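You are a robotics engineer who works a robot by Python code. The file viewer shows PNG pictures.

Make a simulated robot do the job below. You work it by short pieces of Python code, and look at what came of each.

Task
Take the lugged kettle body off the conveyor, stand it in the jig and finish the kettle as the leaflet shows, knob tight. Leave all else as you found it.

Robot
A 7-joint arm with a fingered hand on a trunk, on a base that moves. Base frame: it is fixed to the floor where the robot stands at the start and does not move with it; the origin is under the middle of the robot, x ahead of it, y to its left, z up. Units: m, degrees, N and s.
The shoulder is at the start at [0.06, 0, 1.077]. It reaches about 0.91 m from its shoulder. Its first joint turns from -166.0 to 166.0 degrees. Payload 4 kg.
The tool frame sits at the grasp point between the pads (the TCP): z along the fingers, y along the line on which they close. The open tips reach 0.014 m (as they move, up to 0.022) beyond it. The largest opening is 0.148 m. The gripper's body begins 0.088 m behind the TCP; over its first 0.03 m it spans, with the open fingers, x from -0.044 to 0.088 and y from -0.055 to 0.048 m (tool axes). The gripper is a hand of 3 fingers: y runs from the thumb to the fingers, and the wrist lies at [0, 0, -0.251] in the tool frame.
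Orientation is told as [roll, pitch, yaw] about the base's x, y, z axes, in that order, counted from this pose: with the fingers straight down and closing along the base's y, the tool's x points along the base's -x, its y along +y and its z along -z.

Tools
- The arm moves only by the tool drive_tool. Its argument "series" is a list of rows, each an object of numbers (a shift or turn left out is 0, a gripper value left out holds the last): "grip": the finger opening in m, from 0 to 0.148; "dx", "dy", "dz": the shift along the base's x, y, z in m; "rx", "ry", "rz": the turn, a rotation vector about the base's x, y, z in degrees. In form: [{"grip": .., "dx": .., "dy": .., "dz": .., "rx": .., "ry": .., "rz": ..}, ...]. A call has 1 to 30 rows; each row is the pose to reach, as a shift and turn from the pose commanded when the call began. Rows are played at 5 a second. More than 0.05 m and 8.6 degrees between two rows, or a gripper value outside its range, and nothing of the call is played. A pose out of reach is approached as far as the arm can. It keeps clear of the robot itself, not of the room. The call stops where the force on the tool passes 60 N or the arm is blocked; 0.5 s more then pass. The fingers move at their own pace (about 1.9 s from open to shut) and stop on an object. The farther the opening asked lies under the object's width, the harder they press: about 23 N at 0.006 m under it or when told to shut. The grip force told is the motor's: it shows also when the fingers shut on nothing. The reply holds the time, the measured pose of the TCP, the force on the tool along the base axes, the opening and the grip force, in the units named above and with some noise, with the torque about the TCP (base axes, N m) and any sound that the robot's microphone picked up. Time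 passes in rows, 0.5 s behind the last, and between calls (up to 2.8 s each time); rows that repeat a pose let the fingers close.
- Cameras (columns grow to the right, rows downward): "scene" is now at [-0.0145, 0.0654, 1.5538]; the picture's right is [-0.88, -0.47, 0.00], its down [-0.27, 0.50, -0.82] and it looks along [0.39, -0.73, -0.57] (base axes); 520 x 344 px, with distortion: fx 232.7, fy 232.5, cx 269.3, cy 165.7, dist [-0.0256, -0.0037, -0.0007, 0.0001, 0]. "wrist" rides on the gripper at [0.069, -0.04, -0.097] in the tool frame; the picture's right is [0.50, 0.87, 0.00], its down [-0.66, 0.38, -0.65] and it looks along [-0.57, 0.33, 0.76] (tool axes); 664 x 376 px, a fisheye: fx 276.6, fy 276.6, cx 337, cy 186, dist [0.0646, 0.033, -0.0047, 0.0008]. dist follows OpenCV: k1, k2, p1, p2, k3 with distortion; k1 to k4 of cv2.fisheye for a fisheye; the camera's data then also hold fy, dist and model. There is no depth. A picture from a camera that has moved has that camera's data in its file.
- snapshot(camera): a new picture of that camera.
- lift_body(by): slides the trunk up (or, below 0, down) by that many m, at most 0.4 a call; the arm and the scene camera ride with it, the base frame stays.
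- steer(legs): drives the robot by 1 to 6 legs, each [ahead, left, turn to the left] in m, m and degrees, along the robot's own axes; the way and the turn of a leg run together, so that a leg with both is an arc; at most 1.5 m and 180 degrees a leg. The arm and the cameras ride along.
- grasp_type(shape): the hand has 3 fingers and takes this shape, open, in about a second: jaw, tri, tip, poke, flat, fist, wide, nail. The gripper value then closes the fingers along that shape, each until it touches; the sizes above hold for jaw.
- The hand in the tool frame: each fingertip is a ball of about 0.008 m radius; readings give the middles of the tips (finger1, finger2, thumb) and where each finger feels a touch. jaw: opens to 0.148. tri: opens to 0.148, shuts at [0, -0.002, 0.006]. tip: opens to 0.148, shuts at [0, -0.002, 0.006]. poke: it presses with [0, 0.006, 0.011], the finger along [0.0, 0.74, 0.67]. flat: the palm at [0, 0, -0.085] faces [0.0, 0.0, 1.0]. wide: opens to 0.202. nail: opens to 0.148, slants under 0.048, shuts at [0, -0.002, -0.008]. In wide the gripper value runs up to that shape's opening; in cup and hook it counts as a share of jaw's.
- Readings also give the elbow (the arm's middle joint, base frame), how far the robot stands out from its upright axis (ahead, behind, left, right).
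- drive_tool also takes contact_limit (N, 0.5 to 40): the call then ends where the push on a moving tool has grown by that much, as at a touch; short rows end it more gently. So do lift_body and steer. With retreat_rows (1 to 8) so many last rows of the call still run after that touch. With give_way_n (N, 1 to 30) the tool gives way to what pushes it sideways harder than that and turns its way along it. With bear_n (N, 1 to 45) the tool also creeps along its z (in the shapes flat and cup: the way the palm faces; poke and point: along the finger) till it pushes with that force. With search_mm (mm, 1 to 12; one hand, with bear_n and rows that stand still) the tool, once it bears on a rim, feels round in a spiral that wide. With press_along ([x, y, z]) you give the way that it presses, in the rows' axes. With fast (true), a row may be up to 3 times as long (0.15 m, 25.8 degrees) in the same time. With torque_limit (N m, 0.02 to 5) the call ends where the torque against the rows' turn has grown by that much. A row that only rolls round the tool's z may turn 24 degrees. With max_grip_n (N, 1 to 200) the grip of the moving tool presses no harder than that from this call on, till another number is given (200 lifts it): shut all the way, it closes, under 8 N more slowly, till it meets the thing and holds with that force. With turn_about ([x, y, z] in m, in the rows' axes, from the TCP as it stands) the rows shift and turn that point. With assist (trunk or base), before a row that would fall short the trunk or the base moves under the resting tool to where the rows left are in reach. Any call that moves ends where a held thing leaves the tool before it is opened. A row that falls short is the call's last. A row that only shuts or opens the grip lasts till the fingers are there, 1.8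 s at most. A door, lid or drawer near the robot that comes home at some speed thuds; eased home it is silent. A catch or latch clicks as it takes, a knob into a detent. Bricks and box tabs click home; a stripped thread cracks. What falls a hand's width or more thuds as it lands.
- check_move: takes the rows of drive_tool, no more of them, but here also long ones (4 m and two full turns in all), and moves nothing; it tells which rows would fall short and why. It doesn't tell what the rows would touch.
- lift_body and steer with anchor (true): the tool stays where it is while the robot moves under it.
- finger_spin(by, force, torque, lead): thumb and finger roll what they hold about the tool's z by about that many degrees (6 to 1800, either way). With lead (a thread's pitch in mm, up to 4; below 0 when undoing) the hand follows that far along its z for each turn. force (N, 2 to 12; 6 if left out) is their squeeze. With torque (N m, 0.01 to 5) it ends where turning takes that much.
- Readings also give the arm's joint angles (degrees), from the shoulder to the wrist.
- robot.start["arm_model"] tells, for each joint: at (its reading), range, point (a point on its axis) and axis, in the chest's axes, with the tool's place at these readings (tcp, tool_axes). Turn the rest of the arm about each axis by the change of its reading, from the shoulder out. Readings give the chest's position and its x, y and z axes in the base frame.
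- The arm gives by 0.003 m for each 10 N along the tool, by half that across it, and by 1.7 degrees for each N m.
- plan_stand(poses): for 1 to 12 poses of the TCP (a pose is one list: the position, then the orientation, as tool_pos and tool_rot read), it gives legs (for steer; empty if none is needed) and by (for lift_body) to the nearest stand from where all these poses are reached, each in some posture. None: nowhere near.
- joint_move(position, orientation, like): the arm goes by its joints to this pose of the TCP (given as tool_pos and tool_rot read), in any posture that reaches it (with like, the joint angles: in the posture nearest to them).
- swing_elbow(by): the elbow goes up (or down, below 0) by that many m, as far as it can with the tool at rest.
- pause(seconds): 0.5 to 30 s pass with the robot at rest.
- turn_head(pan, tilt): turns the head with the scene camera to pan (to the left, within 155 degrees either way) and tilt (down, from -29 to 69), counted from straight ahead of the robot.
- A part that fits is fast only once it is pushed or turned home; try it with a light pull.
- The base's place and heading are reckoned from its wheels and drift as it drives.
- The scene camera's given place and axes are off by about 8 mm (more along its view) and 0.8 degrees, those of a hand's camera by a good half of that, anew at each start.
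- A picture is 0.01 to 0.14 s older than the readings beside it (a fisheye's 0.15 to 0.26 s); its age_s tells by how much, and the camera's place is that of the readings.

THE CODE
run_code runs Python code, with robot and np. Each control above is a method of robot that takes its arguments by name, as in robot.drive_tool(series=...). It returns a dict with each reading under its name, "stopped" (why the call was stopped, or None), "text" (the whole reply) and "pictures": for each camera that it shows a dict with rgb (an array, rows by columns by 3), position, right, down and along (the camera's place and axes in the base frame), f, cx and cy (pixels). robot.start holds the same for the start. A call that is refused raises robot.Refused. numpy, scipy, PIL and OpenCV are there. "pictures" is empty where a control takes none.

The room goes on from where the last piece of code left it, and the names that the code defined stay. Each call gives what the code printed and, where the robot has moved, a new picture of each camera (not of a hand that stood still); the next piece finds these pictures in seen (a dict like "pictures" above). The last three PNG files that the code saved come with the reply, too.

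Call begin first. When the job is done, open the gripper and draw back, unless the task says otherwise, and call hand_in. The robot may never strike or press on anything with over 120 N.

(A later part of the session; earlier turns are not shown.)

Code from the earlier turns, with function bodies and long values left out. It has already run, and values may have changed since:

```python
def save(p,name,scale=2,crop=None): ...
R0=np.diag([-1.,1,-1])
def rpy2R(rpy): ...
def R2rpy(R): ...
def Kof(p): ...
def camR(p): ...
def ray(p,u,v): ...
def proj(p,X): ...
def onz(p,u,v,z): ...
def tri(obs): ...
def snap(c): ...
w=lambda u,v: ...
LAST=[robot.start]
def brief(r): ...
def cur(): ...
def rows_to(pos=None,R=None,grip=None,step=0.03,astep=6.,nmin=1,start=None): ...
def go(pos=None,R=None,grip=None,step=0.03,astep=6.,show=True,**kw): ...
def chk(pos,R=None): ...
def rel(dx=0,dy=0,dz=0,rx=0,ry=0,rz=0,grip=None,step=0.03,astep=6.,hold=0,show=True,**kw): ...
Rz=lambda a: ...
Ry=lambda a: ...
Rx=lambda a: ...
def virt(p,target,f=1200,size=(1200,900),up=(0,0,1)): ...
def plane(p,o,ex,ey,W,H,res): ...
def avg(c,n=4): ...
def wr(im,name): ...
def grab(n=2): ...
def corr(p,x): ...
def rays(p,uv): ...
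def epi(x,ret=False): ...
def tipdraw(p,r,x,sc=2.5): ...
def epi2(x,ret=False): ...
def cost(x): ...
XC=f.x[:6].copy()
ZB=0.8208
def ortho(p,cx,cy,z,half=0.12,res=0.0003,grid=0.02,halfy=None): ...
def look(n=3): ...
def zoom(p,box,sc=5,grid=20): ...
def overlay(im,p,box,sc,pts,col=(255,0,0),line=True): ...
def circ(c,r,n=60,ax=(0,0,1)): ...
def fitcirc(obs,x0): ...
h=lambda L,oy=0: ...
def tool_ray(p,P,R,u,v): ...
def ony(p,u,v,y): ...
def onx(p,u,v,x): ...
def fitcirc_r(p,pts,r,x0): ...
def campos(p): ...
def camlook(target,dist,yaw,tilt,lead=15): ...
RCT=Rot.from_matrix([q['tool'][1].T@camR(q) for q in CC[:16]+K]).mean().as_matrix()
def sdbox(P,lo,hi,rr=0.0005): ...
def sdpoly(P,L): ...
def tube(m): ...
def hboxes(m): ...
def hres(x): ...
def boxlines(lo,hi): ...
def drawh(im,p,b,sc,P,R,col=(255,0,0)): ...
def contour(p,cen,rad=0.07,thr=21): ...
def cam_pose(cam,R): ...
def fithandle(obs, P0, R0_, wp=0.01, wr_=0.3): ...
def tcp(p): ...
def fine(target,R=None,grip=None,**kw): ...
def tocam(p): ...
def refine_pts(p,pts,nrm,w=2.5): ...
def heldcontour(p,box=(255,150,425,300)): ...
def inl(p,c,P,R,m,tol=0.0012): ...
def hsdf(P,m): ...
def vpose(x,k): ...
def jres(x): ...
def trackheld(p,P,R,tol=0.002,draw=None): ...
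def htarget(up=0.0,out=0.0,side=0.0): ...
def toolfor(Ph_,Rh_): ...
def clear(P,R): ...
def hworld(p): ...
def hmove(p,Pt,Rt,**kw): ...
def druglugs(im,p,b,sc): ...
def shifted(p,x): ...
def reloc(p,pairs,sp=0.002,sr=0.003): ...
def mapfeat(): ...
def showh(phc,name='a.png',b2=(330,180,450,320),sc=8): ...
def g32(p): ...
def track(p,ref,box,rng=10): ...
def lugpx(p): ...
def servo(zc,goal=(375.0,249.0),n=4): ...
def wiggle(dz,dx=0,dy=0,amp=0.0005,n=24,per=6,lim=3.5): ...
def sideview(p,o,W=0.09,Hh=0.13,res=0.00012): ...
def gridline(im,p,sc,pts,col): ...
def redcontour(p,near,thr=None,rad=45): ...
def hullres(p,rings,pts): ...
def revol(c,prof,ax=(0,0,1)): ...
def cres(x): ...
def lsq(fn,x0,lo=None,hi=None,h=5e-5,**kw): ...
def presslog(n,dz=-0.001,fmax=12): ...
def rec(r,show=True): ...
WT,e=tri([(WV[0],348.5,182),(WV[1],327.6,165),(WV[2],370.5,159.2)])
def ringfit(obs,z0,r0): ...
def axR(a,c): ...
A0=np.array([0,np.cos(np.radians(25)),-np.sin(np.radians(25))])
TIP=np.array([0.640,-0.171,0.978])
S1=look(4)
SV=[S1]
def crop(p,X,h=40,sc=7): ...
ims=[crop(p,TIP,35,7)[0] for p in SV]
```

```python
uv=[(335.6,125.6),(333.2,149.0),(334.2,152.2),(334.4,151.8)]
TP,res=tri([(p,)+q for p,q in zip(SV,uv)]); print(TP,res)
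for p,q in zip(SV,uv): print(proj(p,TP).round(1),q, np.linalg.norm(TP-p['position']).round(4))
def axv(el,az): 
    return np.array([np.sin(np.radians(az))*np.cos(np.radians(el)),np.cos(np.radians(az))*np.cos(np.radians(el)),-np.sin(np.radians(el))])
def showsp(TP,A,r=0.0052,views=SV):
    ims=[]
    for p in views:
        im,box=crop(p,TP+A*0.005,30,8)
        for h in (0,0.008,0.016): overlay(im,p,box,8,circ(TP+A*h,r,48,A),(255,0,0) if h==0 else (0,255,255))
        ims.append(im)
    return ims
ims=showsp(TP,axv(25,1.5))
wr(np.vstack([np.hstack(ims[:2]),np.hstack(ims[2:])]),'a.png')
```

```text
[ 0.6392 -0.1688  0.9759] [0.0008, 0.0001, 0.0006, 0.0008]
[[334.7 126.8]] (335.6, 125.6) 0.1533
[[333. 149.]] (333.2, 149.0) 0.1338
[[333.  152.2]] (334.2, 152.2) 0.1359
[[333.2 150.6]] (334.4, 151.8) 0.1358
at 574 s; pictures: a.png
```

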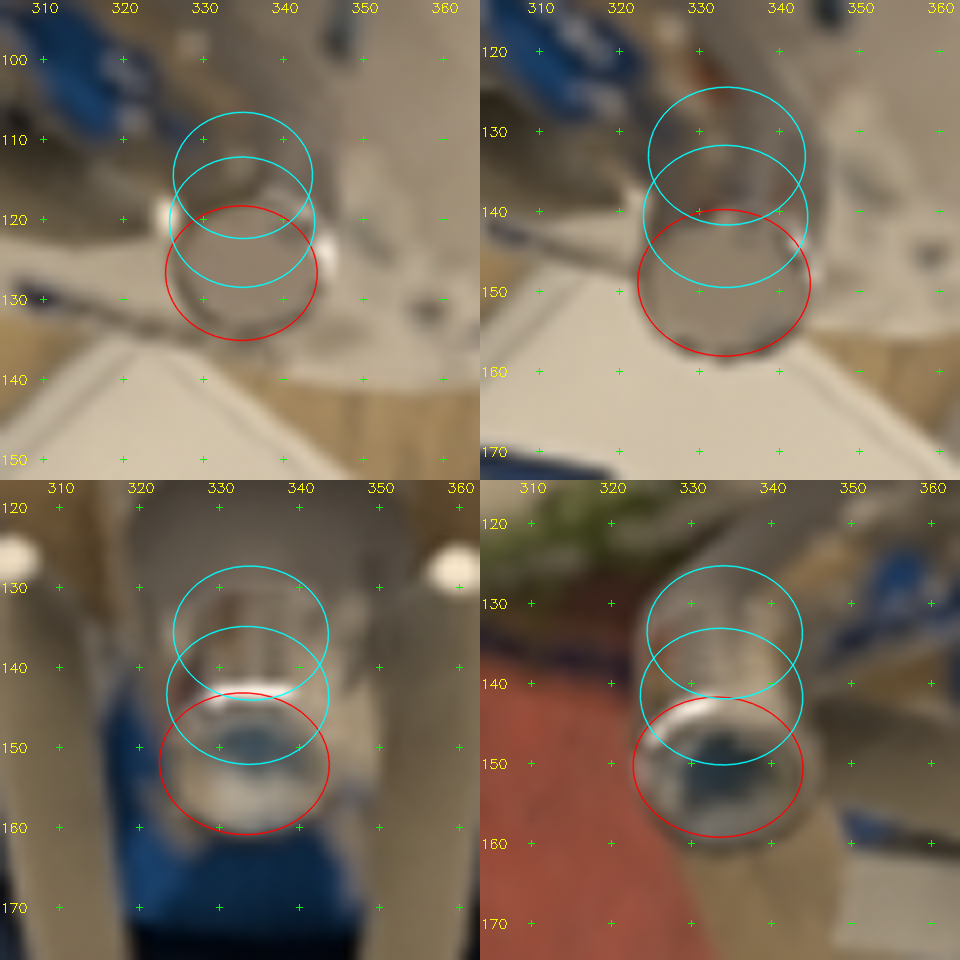

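```python
rel(*(-A0*0.06),show=False)
Rp=axR([-0.5,0.1,-0.86],[1,0,0])
chk([0.65,-0.215,1.0],Rp)
go([0.65,-0.24,1.02],Rp)
go([0.64,-0.205,0.995],Rp,contact_limit=3)
SP=look(6)
im,box=crop(SP,TP+A0*0.015,50,9)
wr(im,'b.png')
A=axv(25,1.5)
for h in (0,0.008,0.016): overlay(im,SP,box,9,circ(TP+A*h,0.0052,48,A),(255,0,0) if h==0 else (0,255,255))
wr(im,'a.png')
```

```text
every row is in reach
fingertips at the last pose, as now bent (base frame): [[0.669, -0.256, 0.979], [0.601, -0.215, 1.024], [0.67, -0.165, 0.989]]
tool_pos: [0.6499, -0.2378, 1.0214] | tool_rot: [9.9, -29.0, 149.0] | force: [-0.1, -0.6, 0.2] | moment: [0.04, 0.02, 0.02] | finger_gap: 0.0897 | grasp_force: 0.0 | joint angles: [2.4, 42.7, -40.4, 89.5, 11.6, 84.0, 73.5] | joints allow a turn about the tool's z of: [140.0, -300.0]
tool_pos: [0.6413, -0.2038, 0.9965] | tool_rot: [9.9, -29.5, 149.0] | force: [0.1, 0.0, -0.8] | moment: [-0.01, -0.01, 0.0] | finger_gap: 0.0897 | grasp_force: 0.0 | joint angles: [-1.4, 42.0, -39.4, 96.3, 12.8, 79.2, 76.0] | joints allow a turn about the tool's z of: [140.0, -310.0]
at 581 s; pictures: scene, wrist, b.png, a.png
```

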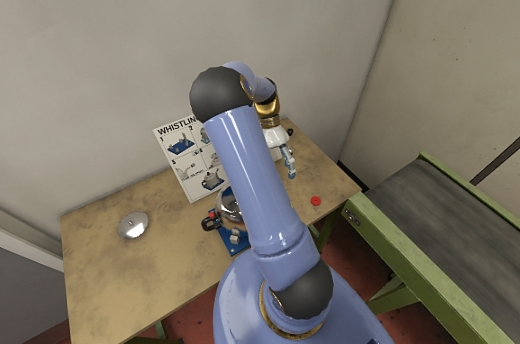

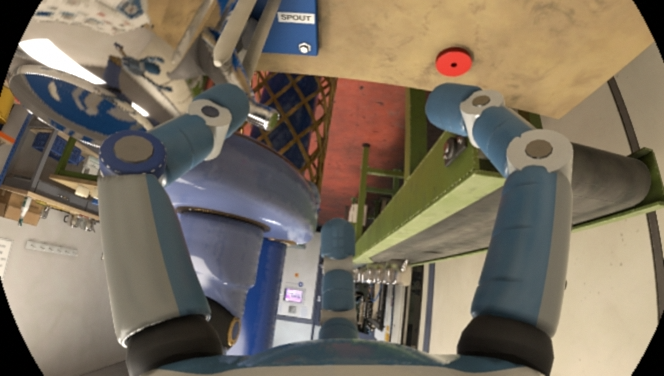

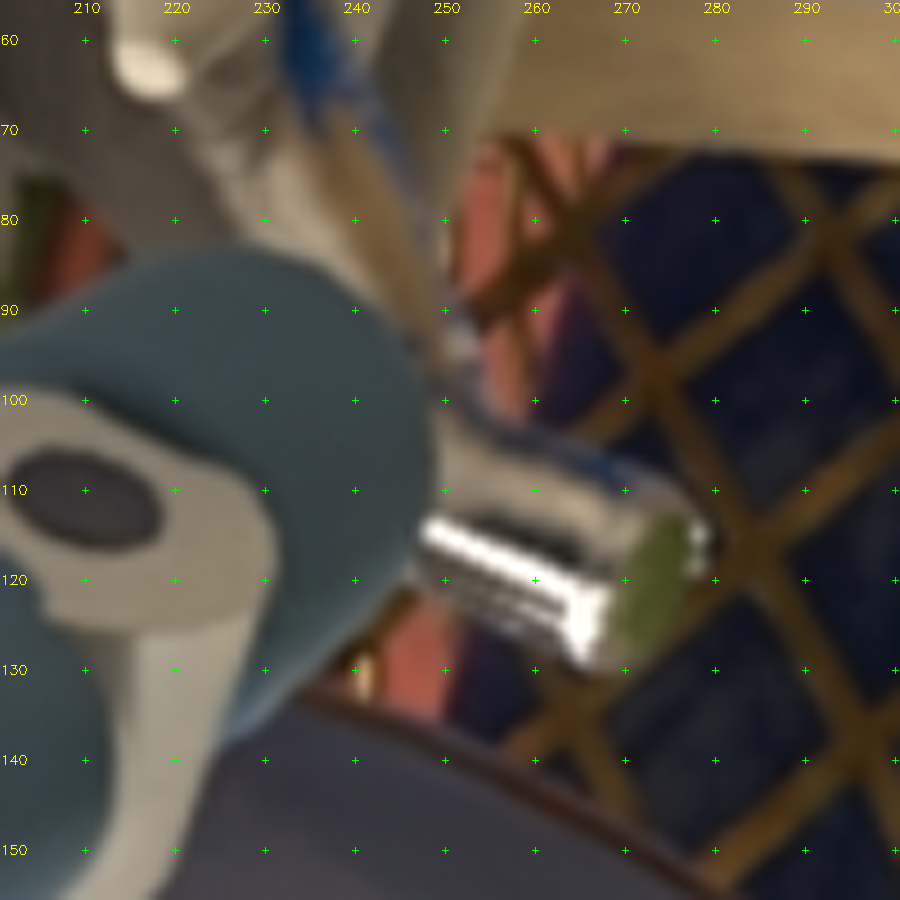

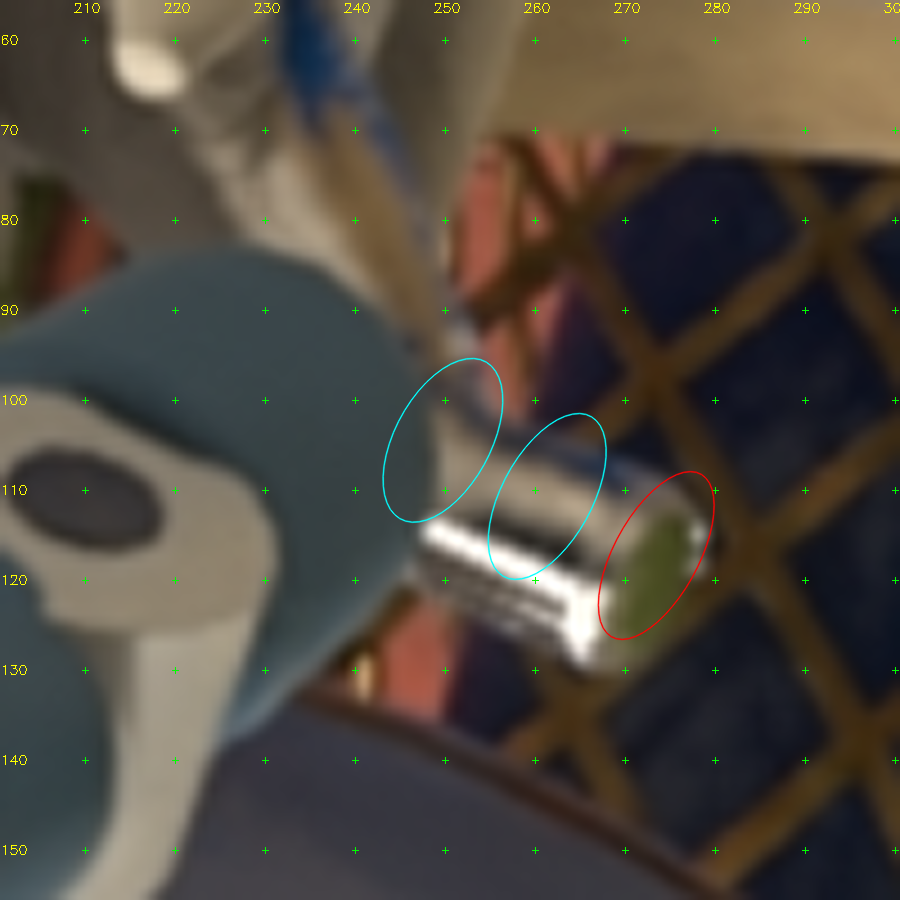

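```python
T2=onx(SP,273.3,120.0,0.6392); print(T2)
ims=[]
for el in (15,20):
    im,box=crop(SP,T2+A0*0.008,26,10)
    A=axv(el,1.5)
    for h in (0.0015,0.016): overlay(im,SP,box,10,circ(T2+A*h,0.006,48,A),(255,0,0) if h<0.002 else (0,255,255))
    ims.append(im)
ims2=[]
for p,q in ((SV[1],uv[1]),(SV[3],uv[3])):
    o,d=ray(p,*q); X=o+d*((TP-o)@d); A=axv(20,1.5)
    im,box=crop(p,X+A*0.005,26,10)
    for h in (0.0015,0.016): overlay(im,p,box,10,circ(X+A*h,0.006,48,A),(255,0,0) if h<0.002 else (0,255,255))
    ims2.append(im)
wr(np.vstack([np.hstack(ims),np.hstack(ims2)]),'a.png')
print(tri([(p,)+q for p,q in zip(SV,uv)]+[(SP,273.3,120.0)]))
```

```text
[ 0.6392     -0.16903039  0.97750586]
(array([ 0.639 , -0.169 ,  0.9763]), [0.0007, 0.0002, 0.0008, 0.001, 0.001])
at 581 s; pictures: a.png
```

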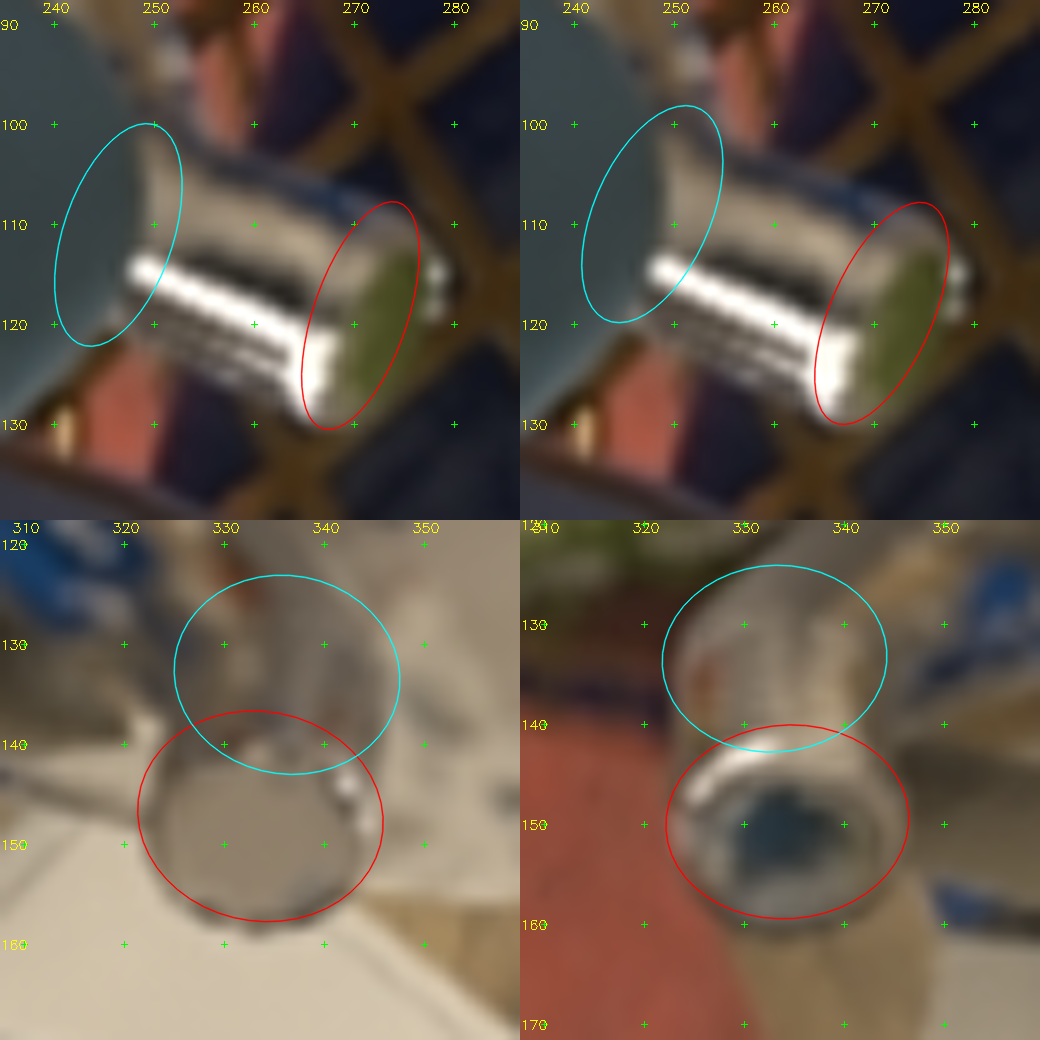

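```python
TP=np.array([0.639,-0.169,0.9763]); AS=axv(20,1.5)
rel(dy=-0.05,dz=0.03,show=False)
go([0.68,-0.33,1.0],Rz(-130)@R0,astep=8)
go([0.72,-0.37,0.98],Rz(-70)@R0,astep=8)
RW=Rz(-15)@R0
go([0.76,-0.378,0.94],RW,astep=8)
rec(robot.grasp_type(shape='nail'),False)
rel(grip=0.04,hold=3)
chk([0.7979,-0.3782,0.83],RW)
go([0.7979,-0.3782,0.875],RW,contact_limit=3)
W1=look(4)
im,box=crop(W1,WT,70,6)
for c in revol([WT[0],WT[1],ZB],[(0.0098,0),(0.0125,0.013),(0.0125,0.024),(0.007,0.029)]): overlay(im,W1,box,6,c)
wr(im,'a.png')
```

```text
tool_pos: [0.6799, -0.3313, 0.9991] | tool_rot: [-0.1, 0.2, -129.8] | force: [-0.3, 0.0, -0.2] | moment: [-0.01, 0.0, 0.0] | finger_gap: 0.0897 | grasp_force: 0.0 | joint angles: [29.1, 31.1, -17.9, 98.3, 11.7, 52.5, -11.7] | joints allow a turn about the tool's z of: [220.0, -210.0]
tool_pos: [0.7201, -0.3691, 0.9795] | tool_rot: [0.5, -0.1, -70.1] | force: [0.7, -0.1, 0.4] | moment: [0.01, 0.02, 0.01] | finger_gap: 0.0897 | grasp_force: 0.0 | joint angles: [40.6, 39.7, -3.2, 85.1, 2.9, 55.0, -64.4] | joints allow a turn about the tool's z of: [270.0, -140.0]
tool_pos: [0.7599, -0.3792, 0.9395] | tool_rot: [0.0, 0.3, -14.8] | force: [0.9, 0.0, 0.5] | moment: [0.0, 0.01, -0.04] | finger_gap: 0.0897 | grasp_force: 0.1 | joint angles: [46.1, 49.8, 9.4, 74.3, -8.7, 56.7, -110.3] | joints allow a turn about the tool's z of: [320.0, -80.0]
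tool_pos: [0.7598, -0.379, 0.9396] | tool_rot: [-0.1, 0.3, -15.0] | force: [-0.2, -1.0, -0.2] | mean force: [-0.09, 0.15, 0.07] | moment: [0.0, 0.02, 0.01] | finger_gap: 0.0379 | grasp_force: 0.1 | joint angles: [46.1, 49.7, 9.3, 74.5, -8.7, 56.6, -110.0] | joints allow a turn about the tool's z of: [320.0, -80.0]
every row is in reach
fingertips at the last pose, as now bent (base frame): [[0.778, -0.359, 0.839], [0.825, -0.371, 0.839], [0.791, -0.406, 0.839]]
tool_pos: [0.7981, -0.3786, 0.8751] | tool_rot: [-0.2, -0.2, -14.9] | force: [-0.4, 0.0, -0.4] | moment: [0.02, 0.03, -0.01] | finger_gap: 0.0378 | grasp_force: 0.0 | joint angles: [42.8, 60.8, 8.8, 64.8, -9.5, 54.8, -107.8] | joints allow a turn about the tool's z of: [310.0, -80.0]
at 597 s; pictures: scene, wrist, a.png
```

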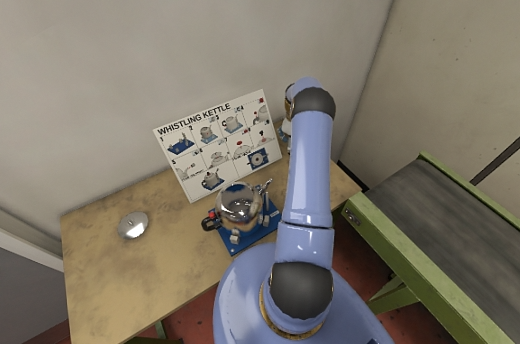

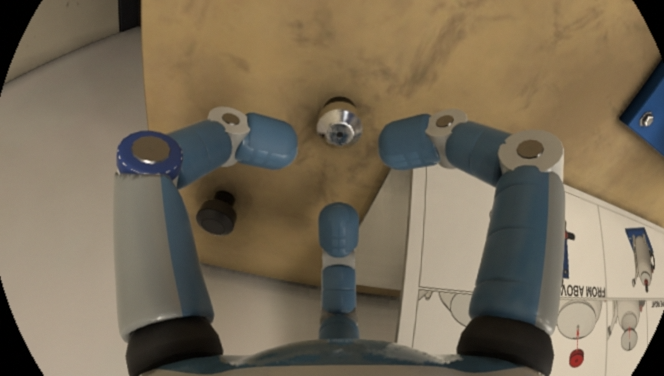

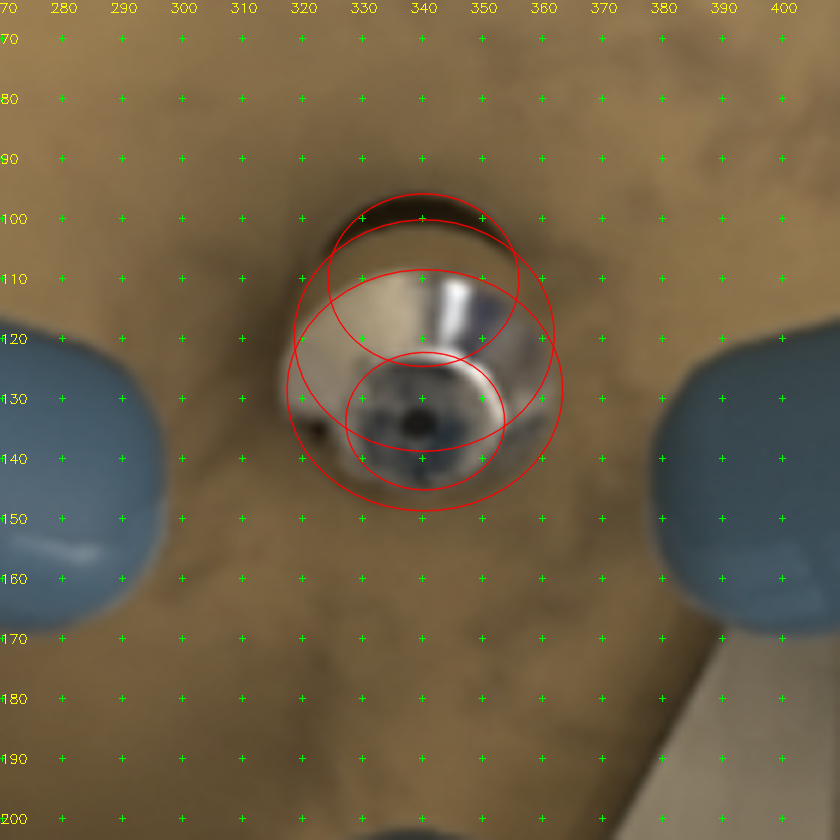

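```python
Wc=onz(W1,339.3,134.2,0.850); print(Wc)
go([Wc[0],Wc[1],0.842],RW,contact_limit=2.5,step=0.01)
fine([Wc[0],Wc[1],0.8310],RW,contact_limit=2.5,step=0.005,hold=2)
W2=look(3); print(campos(W2))
r=rel(grip=0,hold=10,max_grip_n=6)
print(r['text'])
W3=look(3)
box=np.array([260,100,420,260])
wr(np.hstack([zoom(W2,box,4),zoom(W3,box,4)]),'a.png')
```

```text
[ 0.79806061 -0.37874311  0.85      ]
tool_pos: [0.7984, -0.3802, 0.8415] | tool_rot: [-0.2, -0.2, -14.9] | force: [0.1, 0.1, 0.3] | moment: [-0.01, -0.03, 0.02] | finger_gap: 0.0378 | grasp_force: 0.1 | joint angles: [42.6, 64.3, 8.5, 64.2, -9.9, 52.0, -107.6] | joints allow a turn about the tool's z of: [310.0, -80.0]
tool_pos: [0.7991, -0.3781, 0.8325] | tool_rot: [0.4, 0.2, -14.9] | force: [0.0, 0.1, -0.8] | mean force: [0.34, -0.27, -0.47] | moment: [-0.02, 0.02, 0.01] | finger_gap: 0.0378 | grasp_force: 0.1 | joint angles: [42.7, 65.8, 8.8, 62.8, -9.7, 52.3, -108.0] | joints allow a turn about the tool's z of: [310.0, -80.0]
[ 0.79956867 -0.37770333  0.83237644]
tool_pos: [0.7991, -0.3781, 0.8325] | tool_rot: [0.4, 0.2, -14.9] | force: [-0.8, -0.3, 0.1] | mean force: [-0.07, -0.04, 0.08] | moment: [0.01, 0.0, 0.02] | finger_gap: 0.0216 | grasp_force: 6.3 | touch: [[0.0099, 0.0062, -0.0081], [-0.0117, 0.0055, -0.0083], [-0.0011, -0.0138, -0.0085]] | joint angles: [42.7, 65.8, 8.8, 62.8, -9.7, 52.3, -108.0] | joints allow a turn about the tool's z of: [310.0, -80.0]
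time: 603.0
tool_pos: [0.7991, -0.3781, 0.8325]
tool_rot: [0.4, 0.2, -14.9]
force: [-0.8, -0.3, 0.1]
mean force: [-0.07, -0.04, 0.08]
moment: [0.01, 0.0, 0.02]
finger_gap: 0.0216
grasp_force: 6.3
shape: nail
fingertips: [[0.0146, 0.0087, -0.0065], [-0.0159, 0.0078, -0.0089], [-0.0004, -0.0189, -0.0086]]
touch: [[0.0099, 0.0062, -0.0081], [-0.0117, 0.0055, -0.0083], [-0.0011, -0.0138, -0.0085]]
joint angles: [42.7, 65.8, 8.8, 62.8, -9.7, 52.3, -108.0]
elbow: [0.5679, -0.224, 1.2558]
joints allow a turn about the tool's z of: [310.0, -80.0]
trunk travel left (down, up): [-0.582, 0.008]
robot x, y, heading: [0.2685, -0.0108, 0.1]
stands out: [0.601, 0.32, 0.325, 0.44]
chest position: [0.2685, -0.0107, 1.1495]
chest axes: [[1.0, 0.0018, -0.0001], [-0.0018, 1.0, 0.0001], [0.0001, -0.0001, 1.0]]
head pan, tilt: [-35.0, 52.0]
at 603 s; pictures: scene, wrist, a.png
```

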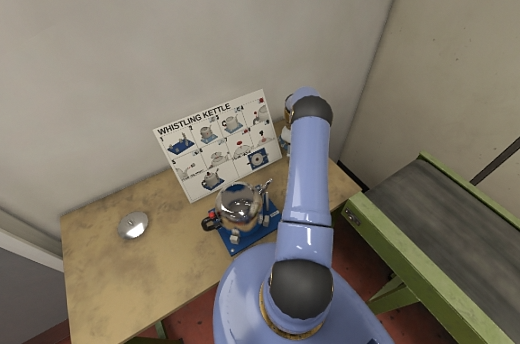

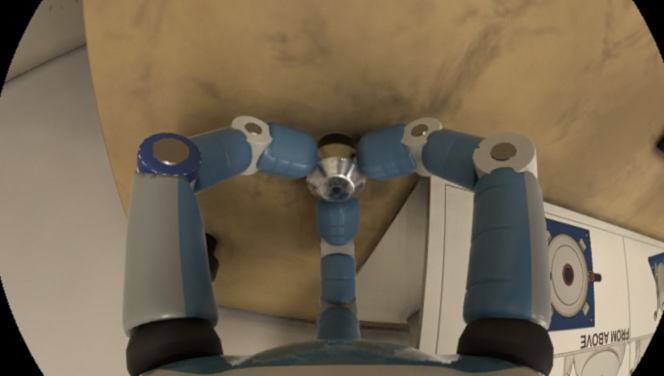

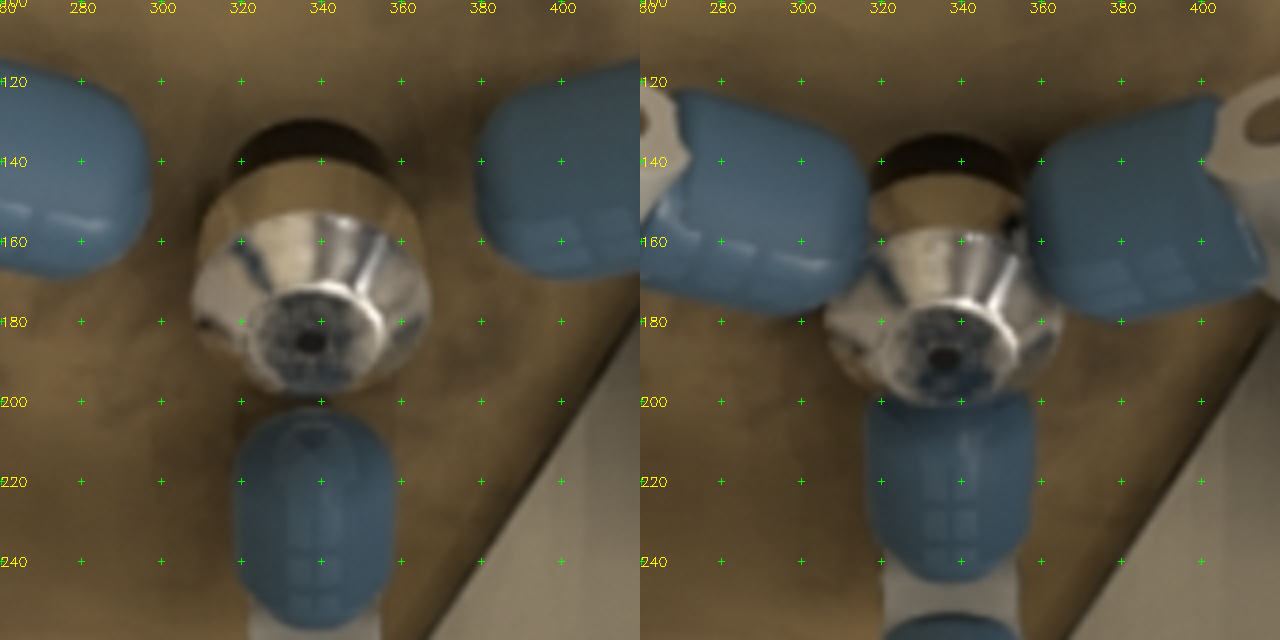

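```python
rel(dz=0.02,step=0.004,grip=0,max_grip_n=6)
r=rel(grip=0,hold=5,max_grip_n=10)
print([l for l in r['text'].split('\n') if l.startswith(('fingertips','touch'))])
W4=look(3)
rel(dx=-0.04,dz=0.08,step=0.015)
W5=look(4)
wr(np.hstack([zoom(W4,box,4),zoom(W5,box,4)]),'a.png')
```

```text
tool_pos: [0.7978, -0.378, 0.8535] | tool_rot: [0.4, 0.1, -14.9] | force: [-0.3, -1.3, -0.7] | moment: [0.01, -0.02, 0.04] | finger_gap: 0.0216 | grasp_force: 5.9 | touch: [[0.0098, 0.0064, -0.0078], [-0.0105, 0.0066, -0.0088], [-0.0006, -0.0128, -0.0076]] | joint angles: [42.9, 63.4, 9.0, 63.9, -9.6, 53.6, -108.0] | joints allow a turn about the tool's z of: [310.0, -80.0]
tool_pos: [0.798, -0.3781, 0.8534] | tool_rot: [0.4, 0.2, -14.9] | force: [-0.4, 0.1, 0.4] | mean force: [-0.1, -0.17, -0.07] | moment: [0.02, -0.02, 0.02] | finger_gap: 0.0212 | grasp_force: 10.1 | touch: [[0.0098, 0.0051, -0.0086], [-0.0104, 0.0065, -0.0088], [-0.0004, -0.0138, -0.0074]] | joint angles: [42.9, 63.4, 9.0, 63.8, -9.6, 53.7, -108.0] | joints allow a turn about the tool's z of: [310.0, -80.0]
['fingertips: [[0.0152, 0.0075, -0.0087], [-0.016, 0.0079, -0.0095], [-0.0004, -0.0189, -0.0086]]', 'touch: [[0.0098, 0.0051, -0.0086], [-0.0104, 0.0065, -0.0088], [-0.0004, -0.0138, -0.0074]]']
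tool_pos: [0.7587, -0.3768, 0.9322] | tool_rot: [0.4, 0.1, -14.9] | force: [-0.5, -0.1, -0.5] | moment: [-0.04, 0.01, -0.01] | finger_gap: 0.0212 | grasp_force: 10.2 | touch: [[0.0096, 0.0051, -0.0092], [-0.0112, 0.006, -0.009], [-0.0003, -0.0127, -0.0087]] | joint angles: [46.7, 49.8, 10.1, 75.6, -8.9, 55.5, -110.0] | joints allow a turn about the tool's z of: [320.0, -90.0]
at 609 s; pictures: scene, wrist, a.png
```

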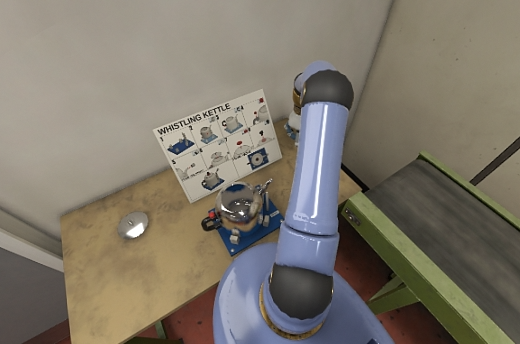

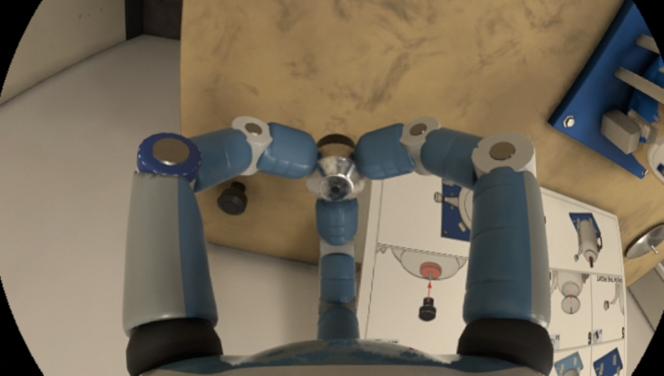

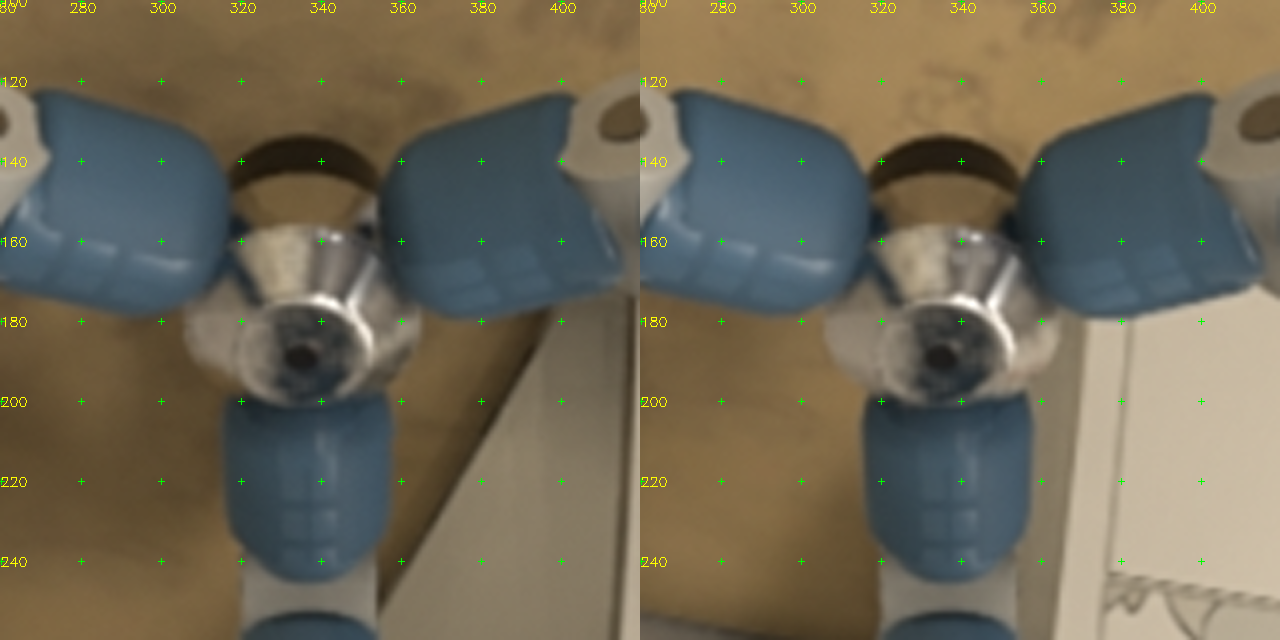

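```python
q=tocam(W5); WTt=onz(q,335.3,188.7,-0.0175); print('top in tool',WTt)
WPROF=[(0.0098,0.0292),(0.0125,0.0162),(0.0125,0.005),(0.007,0)]
def showW(p,top,ax=(0,0,1),box=np.array([290,90,390,210]),sc=7,extra=True):
    q=tocam(p); im=zoom(q,box,sc,10)
    for c in revol(top,WPROF,ax): overlay(im,q,box,sc,c)
    return im
wr(showW(W5,WTt),'a.png')
RS=axR(AS,[-1,0,0.0])
go([0.70,-0.33,1.0],RW,step=0.02)
go(TP-AS*0.09+[0,0,0.005],RS,step=0.02,astep=5)
go(TP-AS*0.04,RS,step=0.01,contact_limit=3)
W6=look(4)
im=showW(W6,WTt)
overlay(im,W6,np.array([290,90,390,210]),7,circ(TP,0.005,48,AS),(0,255,255))
wr(im,'b.png')
```

```text
top in tool [-0.00103094  0.00021038 -0.0175    ]
tool_pos: [0.7, -0.3313, 1.0012] | tool_rot: [-0.2, 0.0, -15.1] | force: [0.7, 0.1, 0.0] | moment: [-0.03, 0.02, 0.02] | finger_gap: 0.0212 | grasp_force: 10.2 | touch: [[0.0106, 0.0042, -0.0084], [-0.0114, 0.0062, -0.009], [0.0002, -0.0131, -0.0079]] | joint angles: [49.0, 32.3, 11.2, 94.8, -7.7, 53.5, -109.8] | joints allow a turn about the tool's z of: [330.0, -100.0]
tool_pos: [0.6367, -0.2547, 1.0106] | tool_rot: [67.2, 27.8, -12.6] | force: [0.1, -0.1, -0.9] | moment: [-0.02, -0.02, -0.02] | finger_gap: 0.0208 | grasp_force: 9.9 | touch: [[0.0108, 0.0053, -0.008], [-0.0108, 0.0059, -0.0093], [-0.0006, -0.0129, -0.009]] | joint angles: [68.7, 59.9, 18.3, 75.0, 23.9, 104.7, -116.0] | joints allow a turn about the tool's z of: [300.0, -110.0]
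tool_pos: [0.6376, -0.2054, 0.9909] | tool_rot: [67.2, 27.8, -12.6] | force: [0.1, 0.3, 0.3] | moment: [0.0, -0.01, -0.01] | finger_gap: 0.0211 | grasp_force: 10.0 | touch: [[0.0096, 0.0054, -0.0089], [-0.0107, 0.0056, -0.0093], [0.0001, -0.0141, -0.0084]] | joint angles: [67.9, 57.1, 19.3, 86.7, 24.8, 95.5, -118.4] | joints allow a turn about the tool's z of: [310.0, -120.0]
at 617 s; pictures: scene, wrist, a.png, b.png
```

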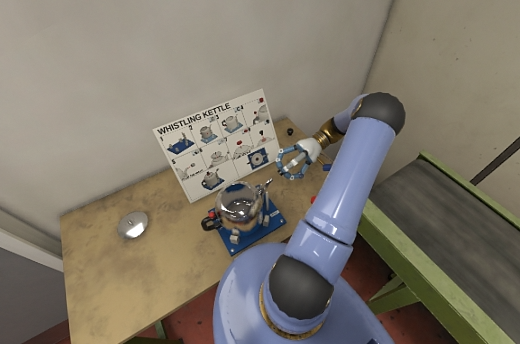

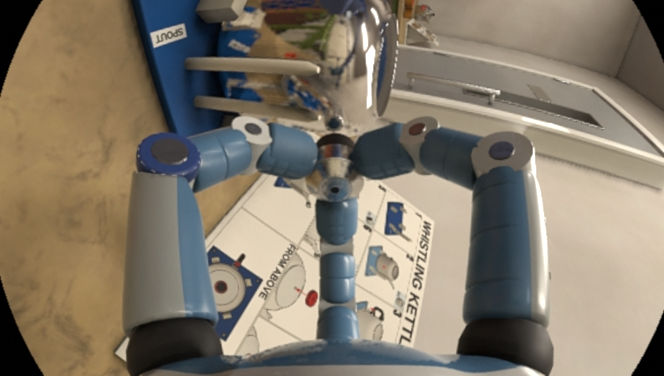

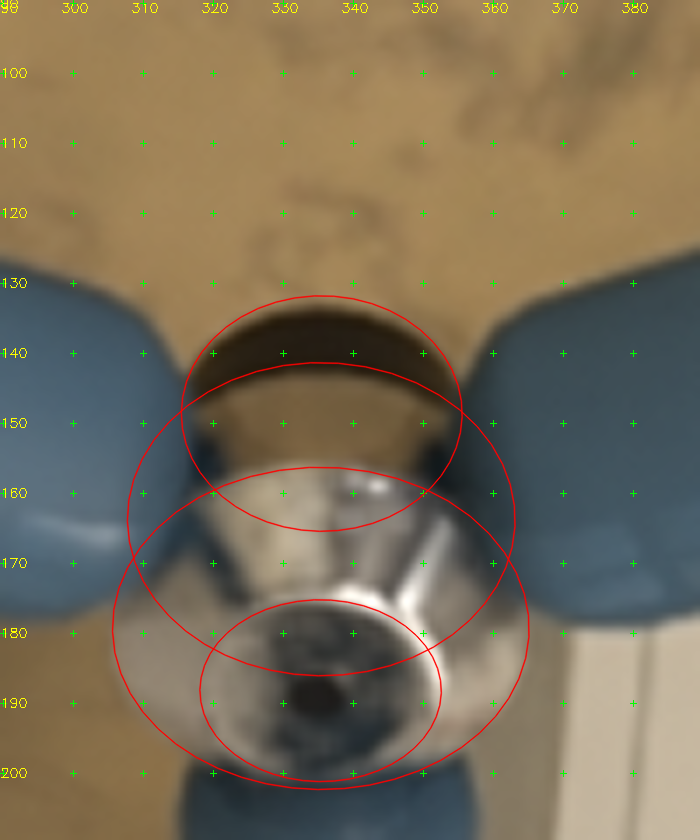

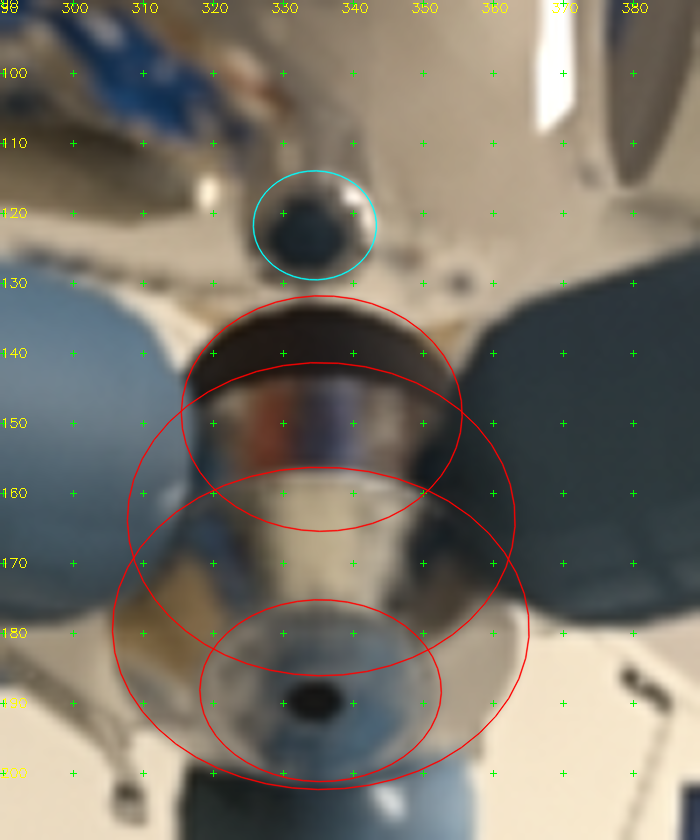

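```python
q=tocam(W6)
# sleeve end centre from its outer edge
def sleeve(q,u,vedge,z=0.0117,r=0.0097):
    E=onz(q,u,vedge,z); d=q['position'][:2]-E[:2]; d/=np.linalg.norm(d); return np.r_[E[:2]-d*r,z]
SC=sleeve(q,334.8,133.3); print('sleeve',SC, proj(q,SC))
q2=tocam(W2); print('bench check: top',onz(W2,337.5,185.2,0.850),'sleeve edge',onz(W2,337.3,129.3,ZB), 'cam',W2['position'])
o,d=ray(W6,333.5,123.0); TL=o+d*((TP-o)@d); print('tip local',TL)
print(tri([(W6,333.5,123.0),(SV[0],)+uv[0],(SV[1],)+uv[1],(SV[2],)+uv[2],(SV[3],)+uv[3]]))
def toolframe(p):
    Rt=camR(p)@RCT.T; return campos(p),Rt
P,Rt=toolframe(W6); print(P,Rt[:,2],AS); print('tip in tool',Rt.T@(TL-P), Rt.T@(TP-P))
```

```text
sleeve [-0.00186472  0.00022822  0.0117    ] [[334.65048173 150.52155826]]
bench check: top [ 0.79846569 -0.37752737  0.85      ] sleeve edge [ 0.78957744 -0.37966579  0.8208    ] cam [ 0.72880555 -0.39670686  0.93409789]
tip local [ 0.63958191 -0.16950707  0.97588424]
(array([ 0.6393, -0.169 ,  0.9759]), [0.0006, 0.001, 0.0002, 0.0005, 0.0007])
[ 0.63761375 -0.205666    0.99067194] [ 0.0269917   0.93924883 -0.34217406] [ 0.02459829  0.93937061 -0.34202014]
tip in tool [-0.00155298 -0.00085161  0.03907532] [-0.00075862 -0.00066114  0.03939362]
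at 617 s; pictures: none, as the robot has not moved
```

```python
SC=np.array([-0.0016,0.0001,0.0117])
d=Rt@np.array([0,-0.0008,0.010]); rel(*d,step=0.004,contact_limit=2,hold=2)
W7=look(4); P,Rt=toolframe(W7); print('tip in tool',Rt.T@(TL-P))
bx=np.array([295,95,375,165])
im1=zoom(W7,bx,8,10)
def tube(im,p,T,bx,sc):
    for h in (0.0015,0.016): overlay(im,p,bx,sc,circ(T+AS*h,0.0057,48,AS),(0,255,255))
    return im
im2=tube(im1.copy(),W7,TL,bx,8)
wr(np.hstack([im1,im2]),'a.png')
```

```text
tool_pos: [0.6362, -0.1968, 0.987] | tool_rot: [67.2, 27.8, -12.6] | force: [-0.1, 0.8, -0.4] | mean force: [-0.07, -0.08, 0.17] | moment: [0.01, -0.01, 0.04] | finger_gap: 0.0211 | grasp_force: 10.4 | touch: [[0.0106, 0.004, -0.0092], [-0.0112, 0.0058, -0.0094], [0.0007, -0.0132, -0.0086]] | joint angles: [67.7, 56.8, 19.5, 88.5, 25.0, 93.9, -118.8] | joints allow a turn about the tool's z of: [310.0, -120.0]
tip in tool [-0.0021248   0.00021365  0.02958932]
at 618 s; pictures: scene, wrist, a.png
```

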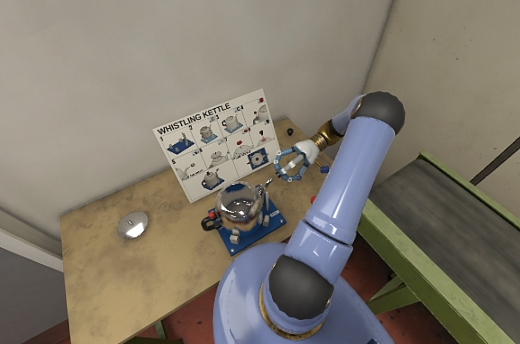

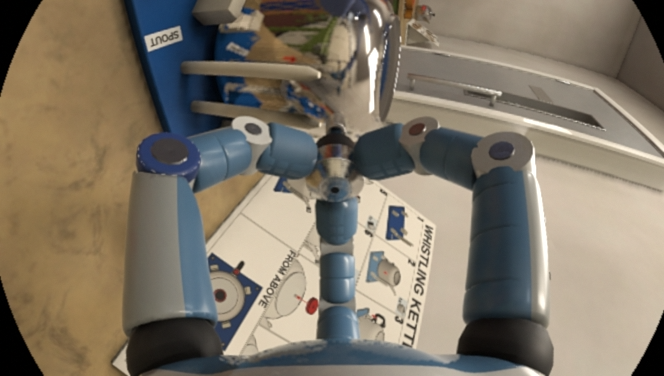

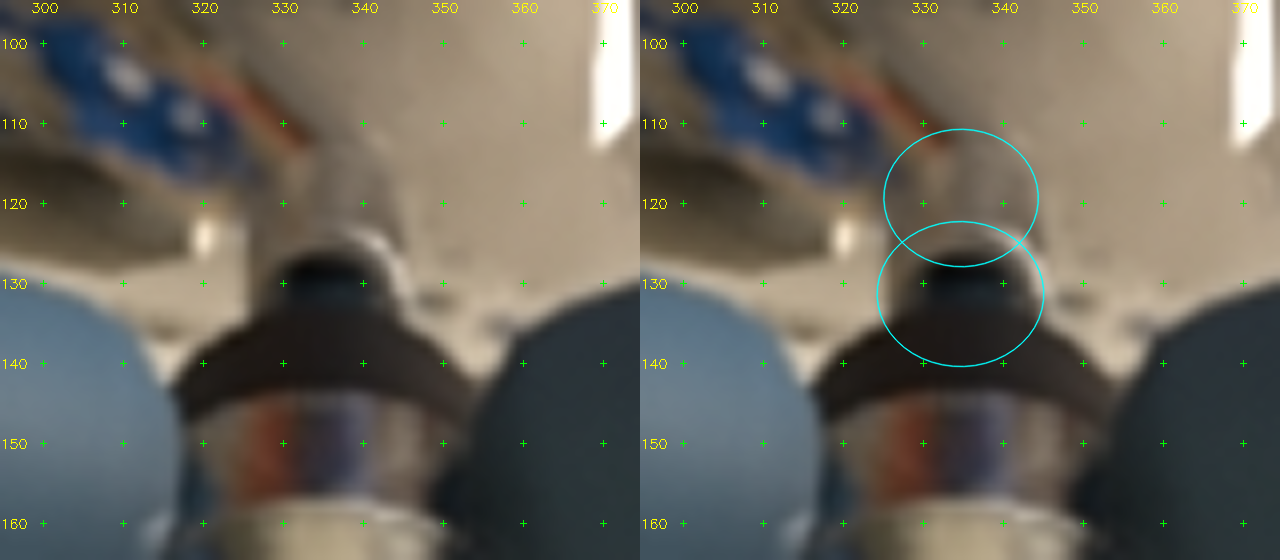

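```python
def axlog(n,step=0.001,fmax=3,A=None,lat=np.zeros(3),T=None):
    A=AS if A is None else A
    T=TL if T is None else T
    for i in range(n):
        r=rel(*(A*step+lat),hold=3,show=False); p=corr(snap('wrist'),XC); P,Rt=toolframe(p); P=(P+cur()[0])/2
        F=np.array(r['mean force']); up=np.cross([1,0,0],A); up/=np.linalg.norm(up)
        e=T-P-Rt@SC
        print(i,'gap %.1f ex %.1f eup %.1f'%(e@A*1e3,e[0]*1e3-(e@A)*A[0]*1e3,e@up*1e3),'F ax %.1f x %.1f up %.1f'%(F@A,F[0],F@up),'g',r['finger_gap'],r['stopped'] or '')
        if np.linalg.norm(F)>fmax: break
    return p
rel(*(AS*0.013+Rt@np.array([0,0.0003,0])),step=0.004,contact_limit=2,hold=2)
W8=look(4)
axlog(9,fmax=2)
W9=look(4)
wr(np.hstack([zoom(W8,bx,8,10),zoom(W9,bx,8,10)]),'a.png')
```

```text
tool_pos: [0.6375, -0.1849, 0.9824] | tool_rot: [67.2, 27.8, -12.6] | force: [-0.3, 0.2, -0.3] | mean force: [-0.53, 0.37, -0.41] | moment: [-0.01, -0.01, 0.0] | finger_gap: 0.0215 | grasp_force: 7.1 | touch: [[0.0098, 0.0048, -0.0086], [-0.0107, 0.0051, -0.0088], [-0.0007, -0.0145, -0.0076]] | joint angles: [67.4, 56.5, 19.8, 90.9, 25.3, 91.8, -119.3] | joints allow a turn about the tool's z of: [320.0, -120.0]
0 gap 4.3 ex 1.3 eup -0.3 F ax -0.1 x -0.1 up -0.4 g 0.0216 
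1 gap 2.5 ex 0.2 eup -1.0 F ax 0.3 x 0.0 up -0.1 g 0.0216 
2 gap 0.3 ex -0.2 eup -0.8 F ax -0.2 x 0.2 up -0.3 g 0.0216 
3 gap -0.7 ex -0.6 eup -0.4 F ax 0.1 x 0.1 up -0.3 g 0.0216 
4 gap -1.1 ex -0.2 eup -0.5 F ax -0.3 x -0.0 up -0.2 g 0.0216 
5 gap -1.1 ex -0.2 eup -0.5 F ax 0.2 x 0.1 up 0.1 g 0.0216 
6 gap -2.7 ex 0.4 eup 0.3 F ax -0.2 x 0.1 up -0.3 g 0.0216 
7 gap -3.0 ex -0.4 eup -1.5 F ax -0.8 x 0.3 up -1.0 g 0.022 
8 gap -5.3 ex 0.5 eup -0.8 F ax 0.1 x -0.1 up -0.2 g 0.022
at 629 s; pictures: scene, wrist, a.png
```

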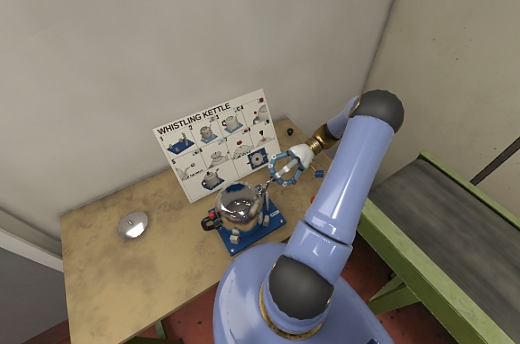

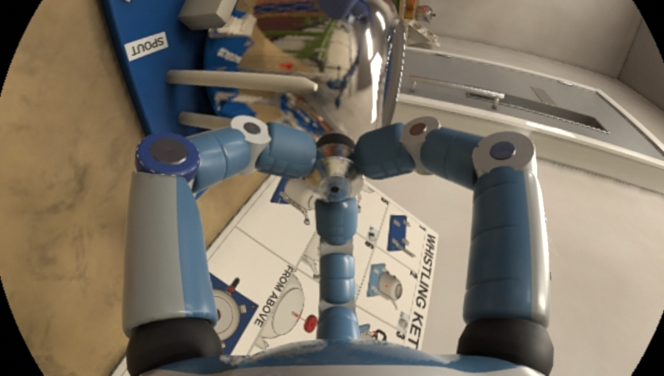

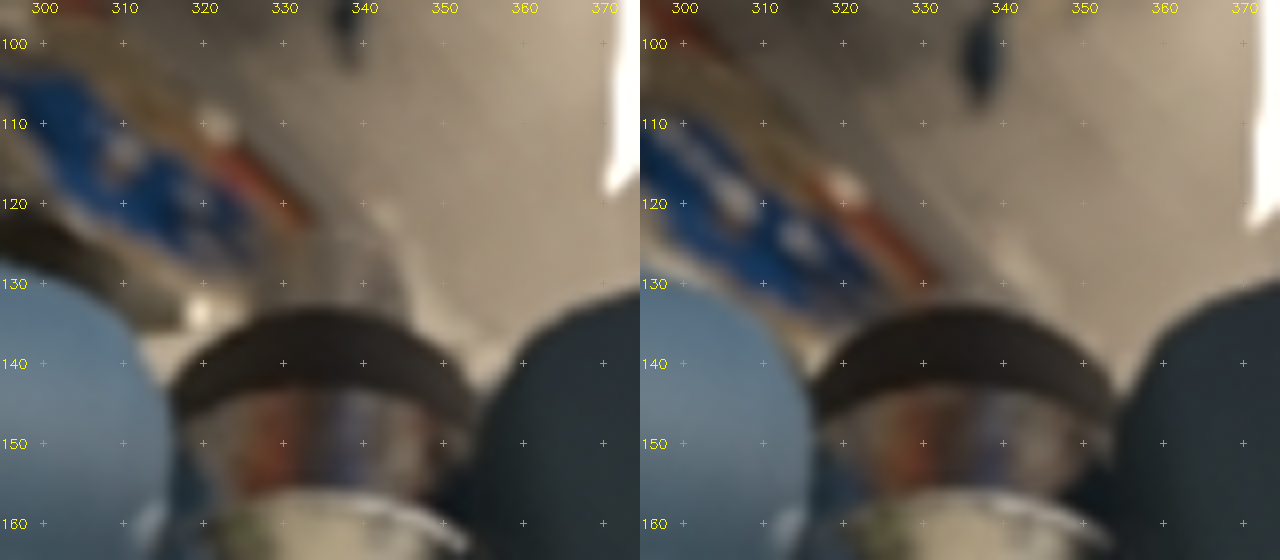

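```python
print(LAST[0]['grasp_force'])
rel(grip=0,hold=4,max_grip_n=11)
def axlog(n,step=0.001,fmax=3,A=None,lat=np.zeros(3),T=None,grip=0):
    A=AS if A is None else A
    T=TL if T is None else T
    for i in range(n):
        r=rel(*(A*step+lat),hold=3,show=False,grip=grip); p=corr(snap('wrist'),XC); P,Rt=toolframe(p); P=(P+cur()[0])/2
        F=np.array(r['mean force']); up=np.cross([1,0,0],A); up/=np.linalg.norm(up)
        e=T-P-Rt@SC
        print(i,'gap %.1f ex %.1f eup %.1f'%(e@A*1e3,e[0]*1e3-(e@A)*A[0]*1e3,e@up*1e3),'F ax %.1f x %.1f up %.1f'%(F@A,F[0],F@up),'g',r['finger_gap'],r['grasp_force'],r['stopped'] or '')
        if np.linalg.norm(F)>fmax: break
    return p
axlog(7,fmax=2.5)
W10=look(4)
bx2=np.array([295,100,375,205])
wr(np.hstack([zoom(W9,bx2,7,10),zoom(W10,bx2,7,10)]),'a.png')
```

```text
7.0
tool_pos: [0.6375, -0.1746, 0.9795] | tool_rot: [67.2, 27.8, -12.6] | force: [-1.1, 0.0, -1.3] | mean force: [-0.08, -0.22, -0.17] | moment: [-0.01, 0.0, -0.01] | finger_gap: 0.0222 | grasp_force: 7.5 | touch: [[0.0098, 0.0049, -0.0082], [-0.0119, 0.0051, -0.0089], [0.0, -0.0142, -0.0088]] | joint angles: [67.2, 56.0, 20.0, 92.7, 25.6, 90.4, -119.6] | joints allow a turn about the tool's z of: [320.0, -120.0]
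0 gap -5.8 ex 0.2 eup -0.5 F ax 0.1 x -0.8 up -0.4 g 0.022 7.5 
1 gap -5.7 ex -0.6 eup -0.7 F ax -0.4 x -0.6 up -0.6 g 0.022 7.8 
2 gap -7.2 ex 0.2 eup -1.0 F ax -0.3 x -0.2 up -0.7 g 0.022 7.9 
3 gap -7.2 ex 0.2 eup -1.0 F ax 0.1 x 0.1 up -0.4 g 0.022 7.9 
4 gap -8.8 ex -0.6 eup -0.9 F ax 0.1 x 0.1 up -0.7 g 0.0223 7.6 
5 gap -10.4 ex 0.2 eup -1.4 F ax -0.4 x 0.6 up -0.6 g 0.0218 7.8 
6 gap -10.4 ex 0.2 eup -1.4 F ax -0.4 x -0.2 up -0.6 g 0.0218 8.1
at 637 s; pictures: scene, wrist, a.png
```

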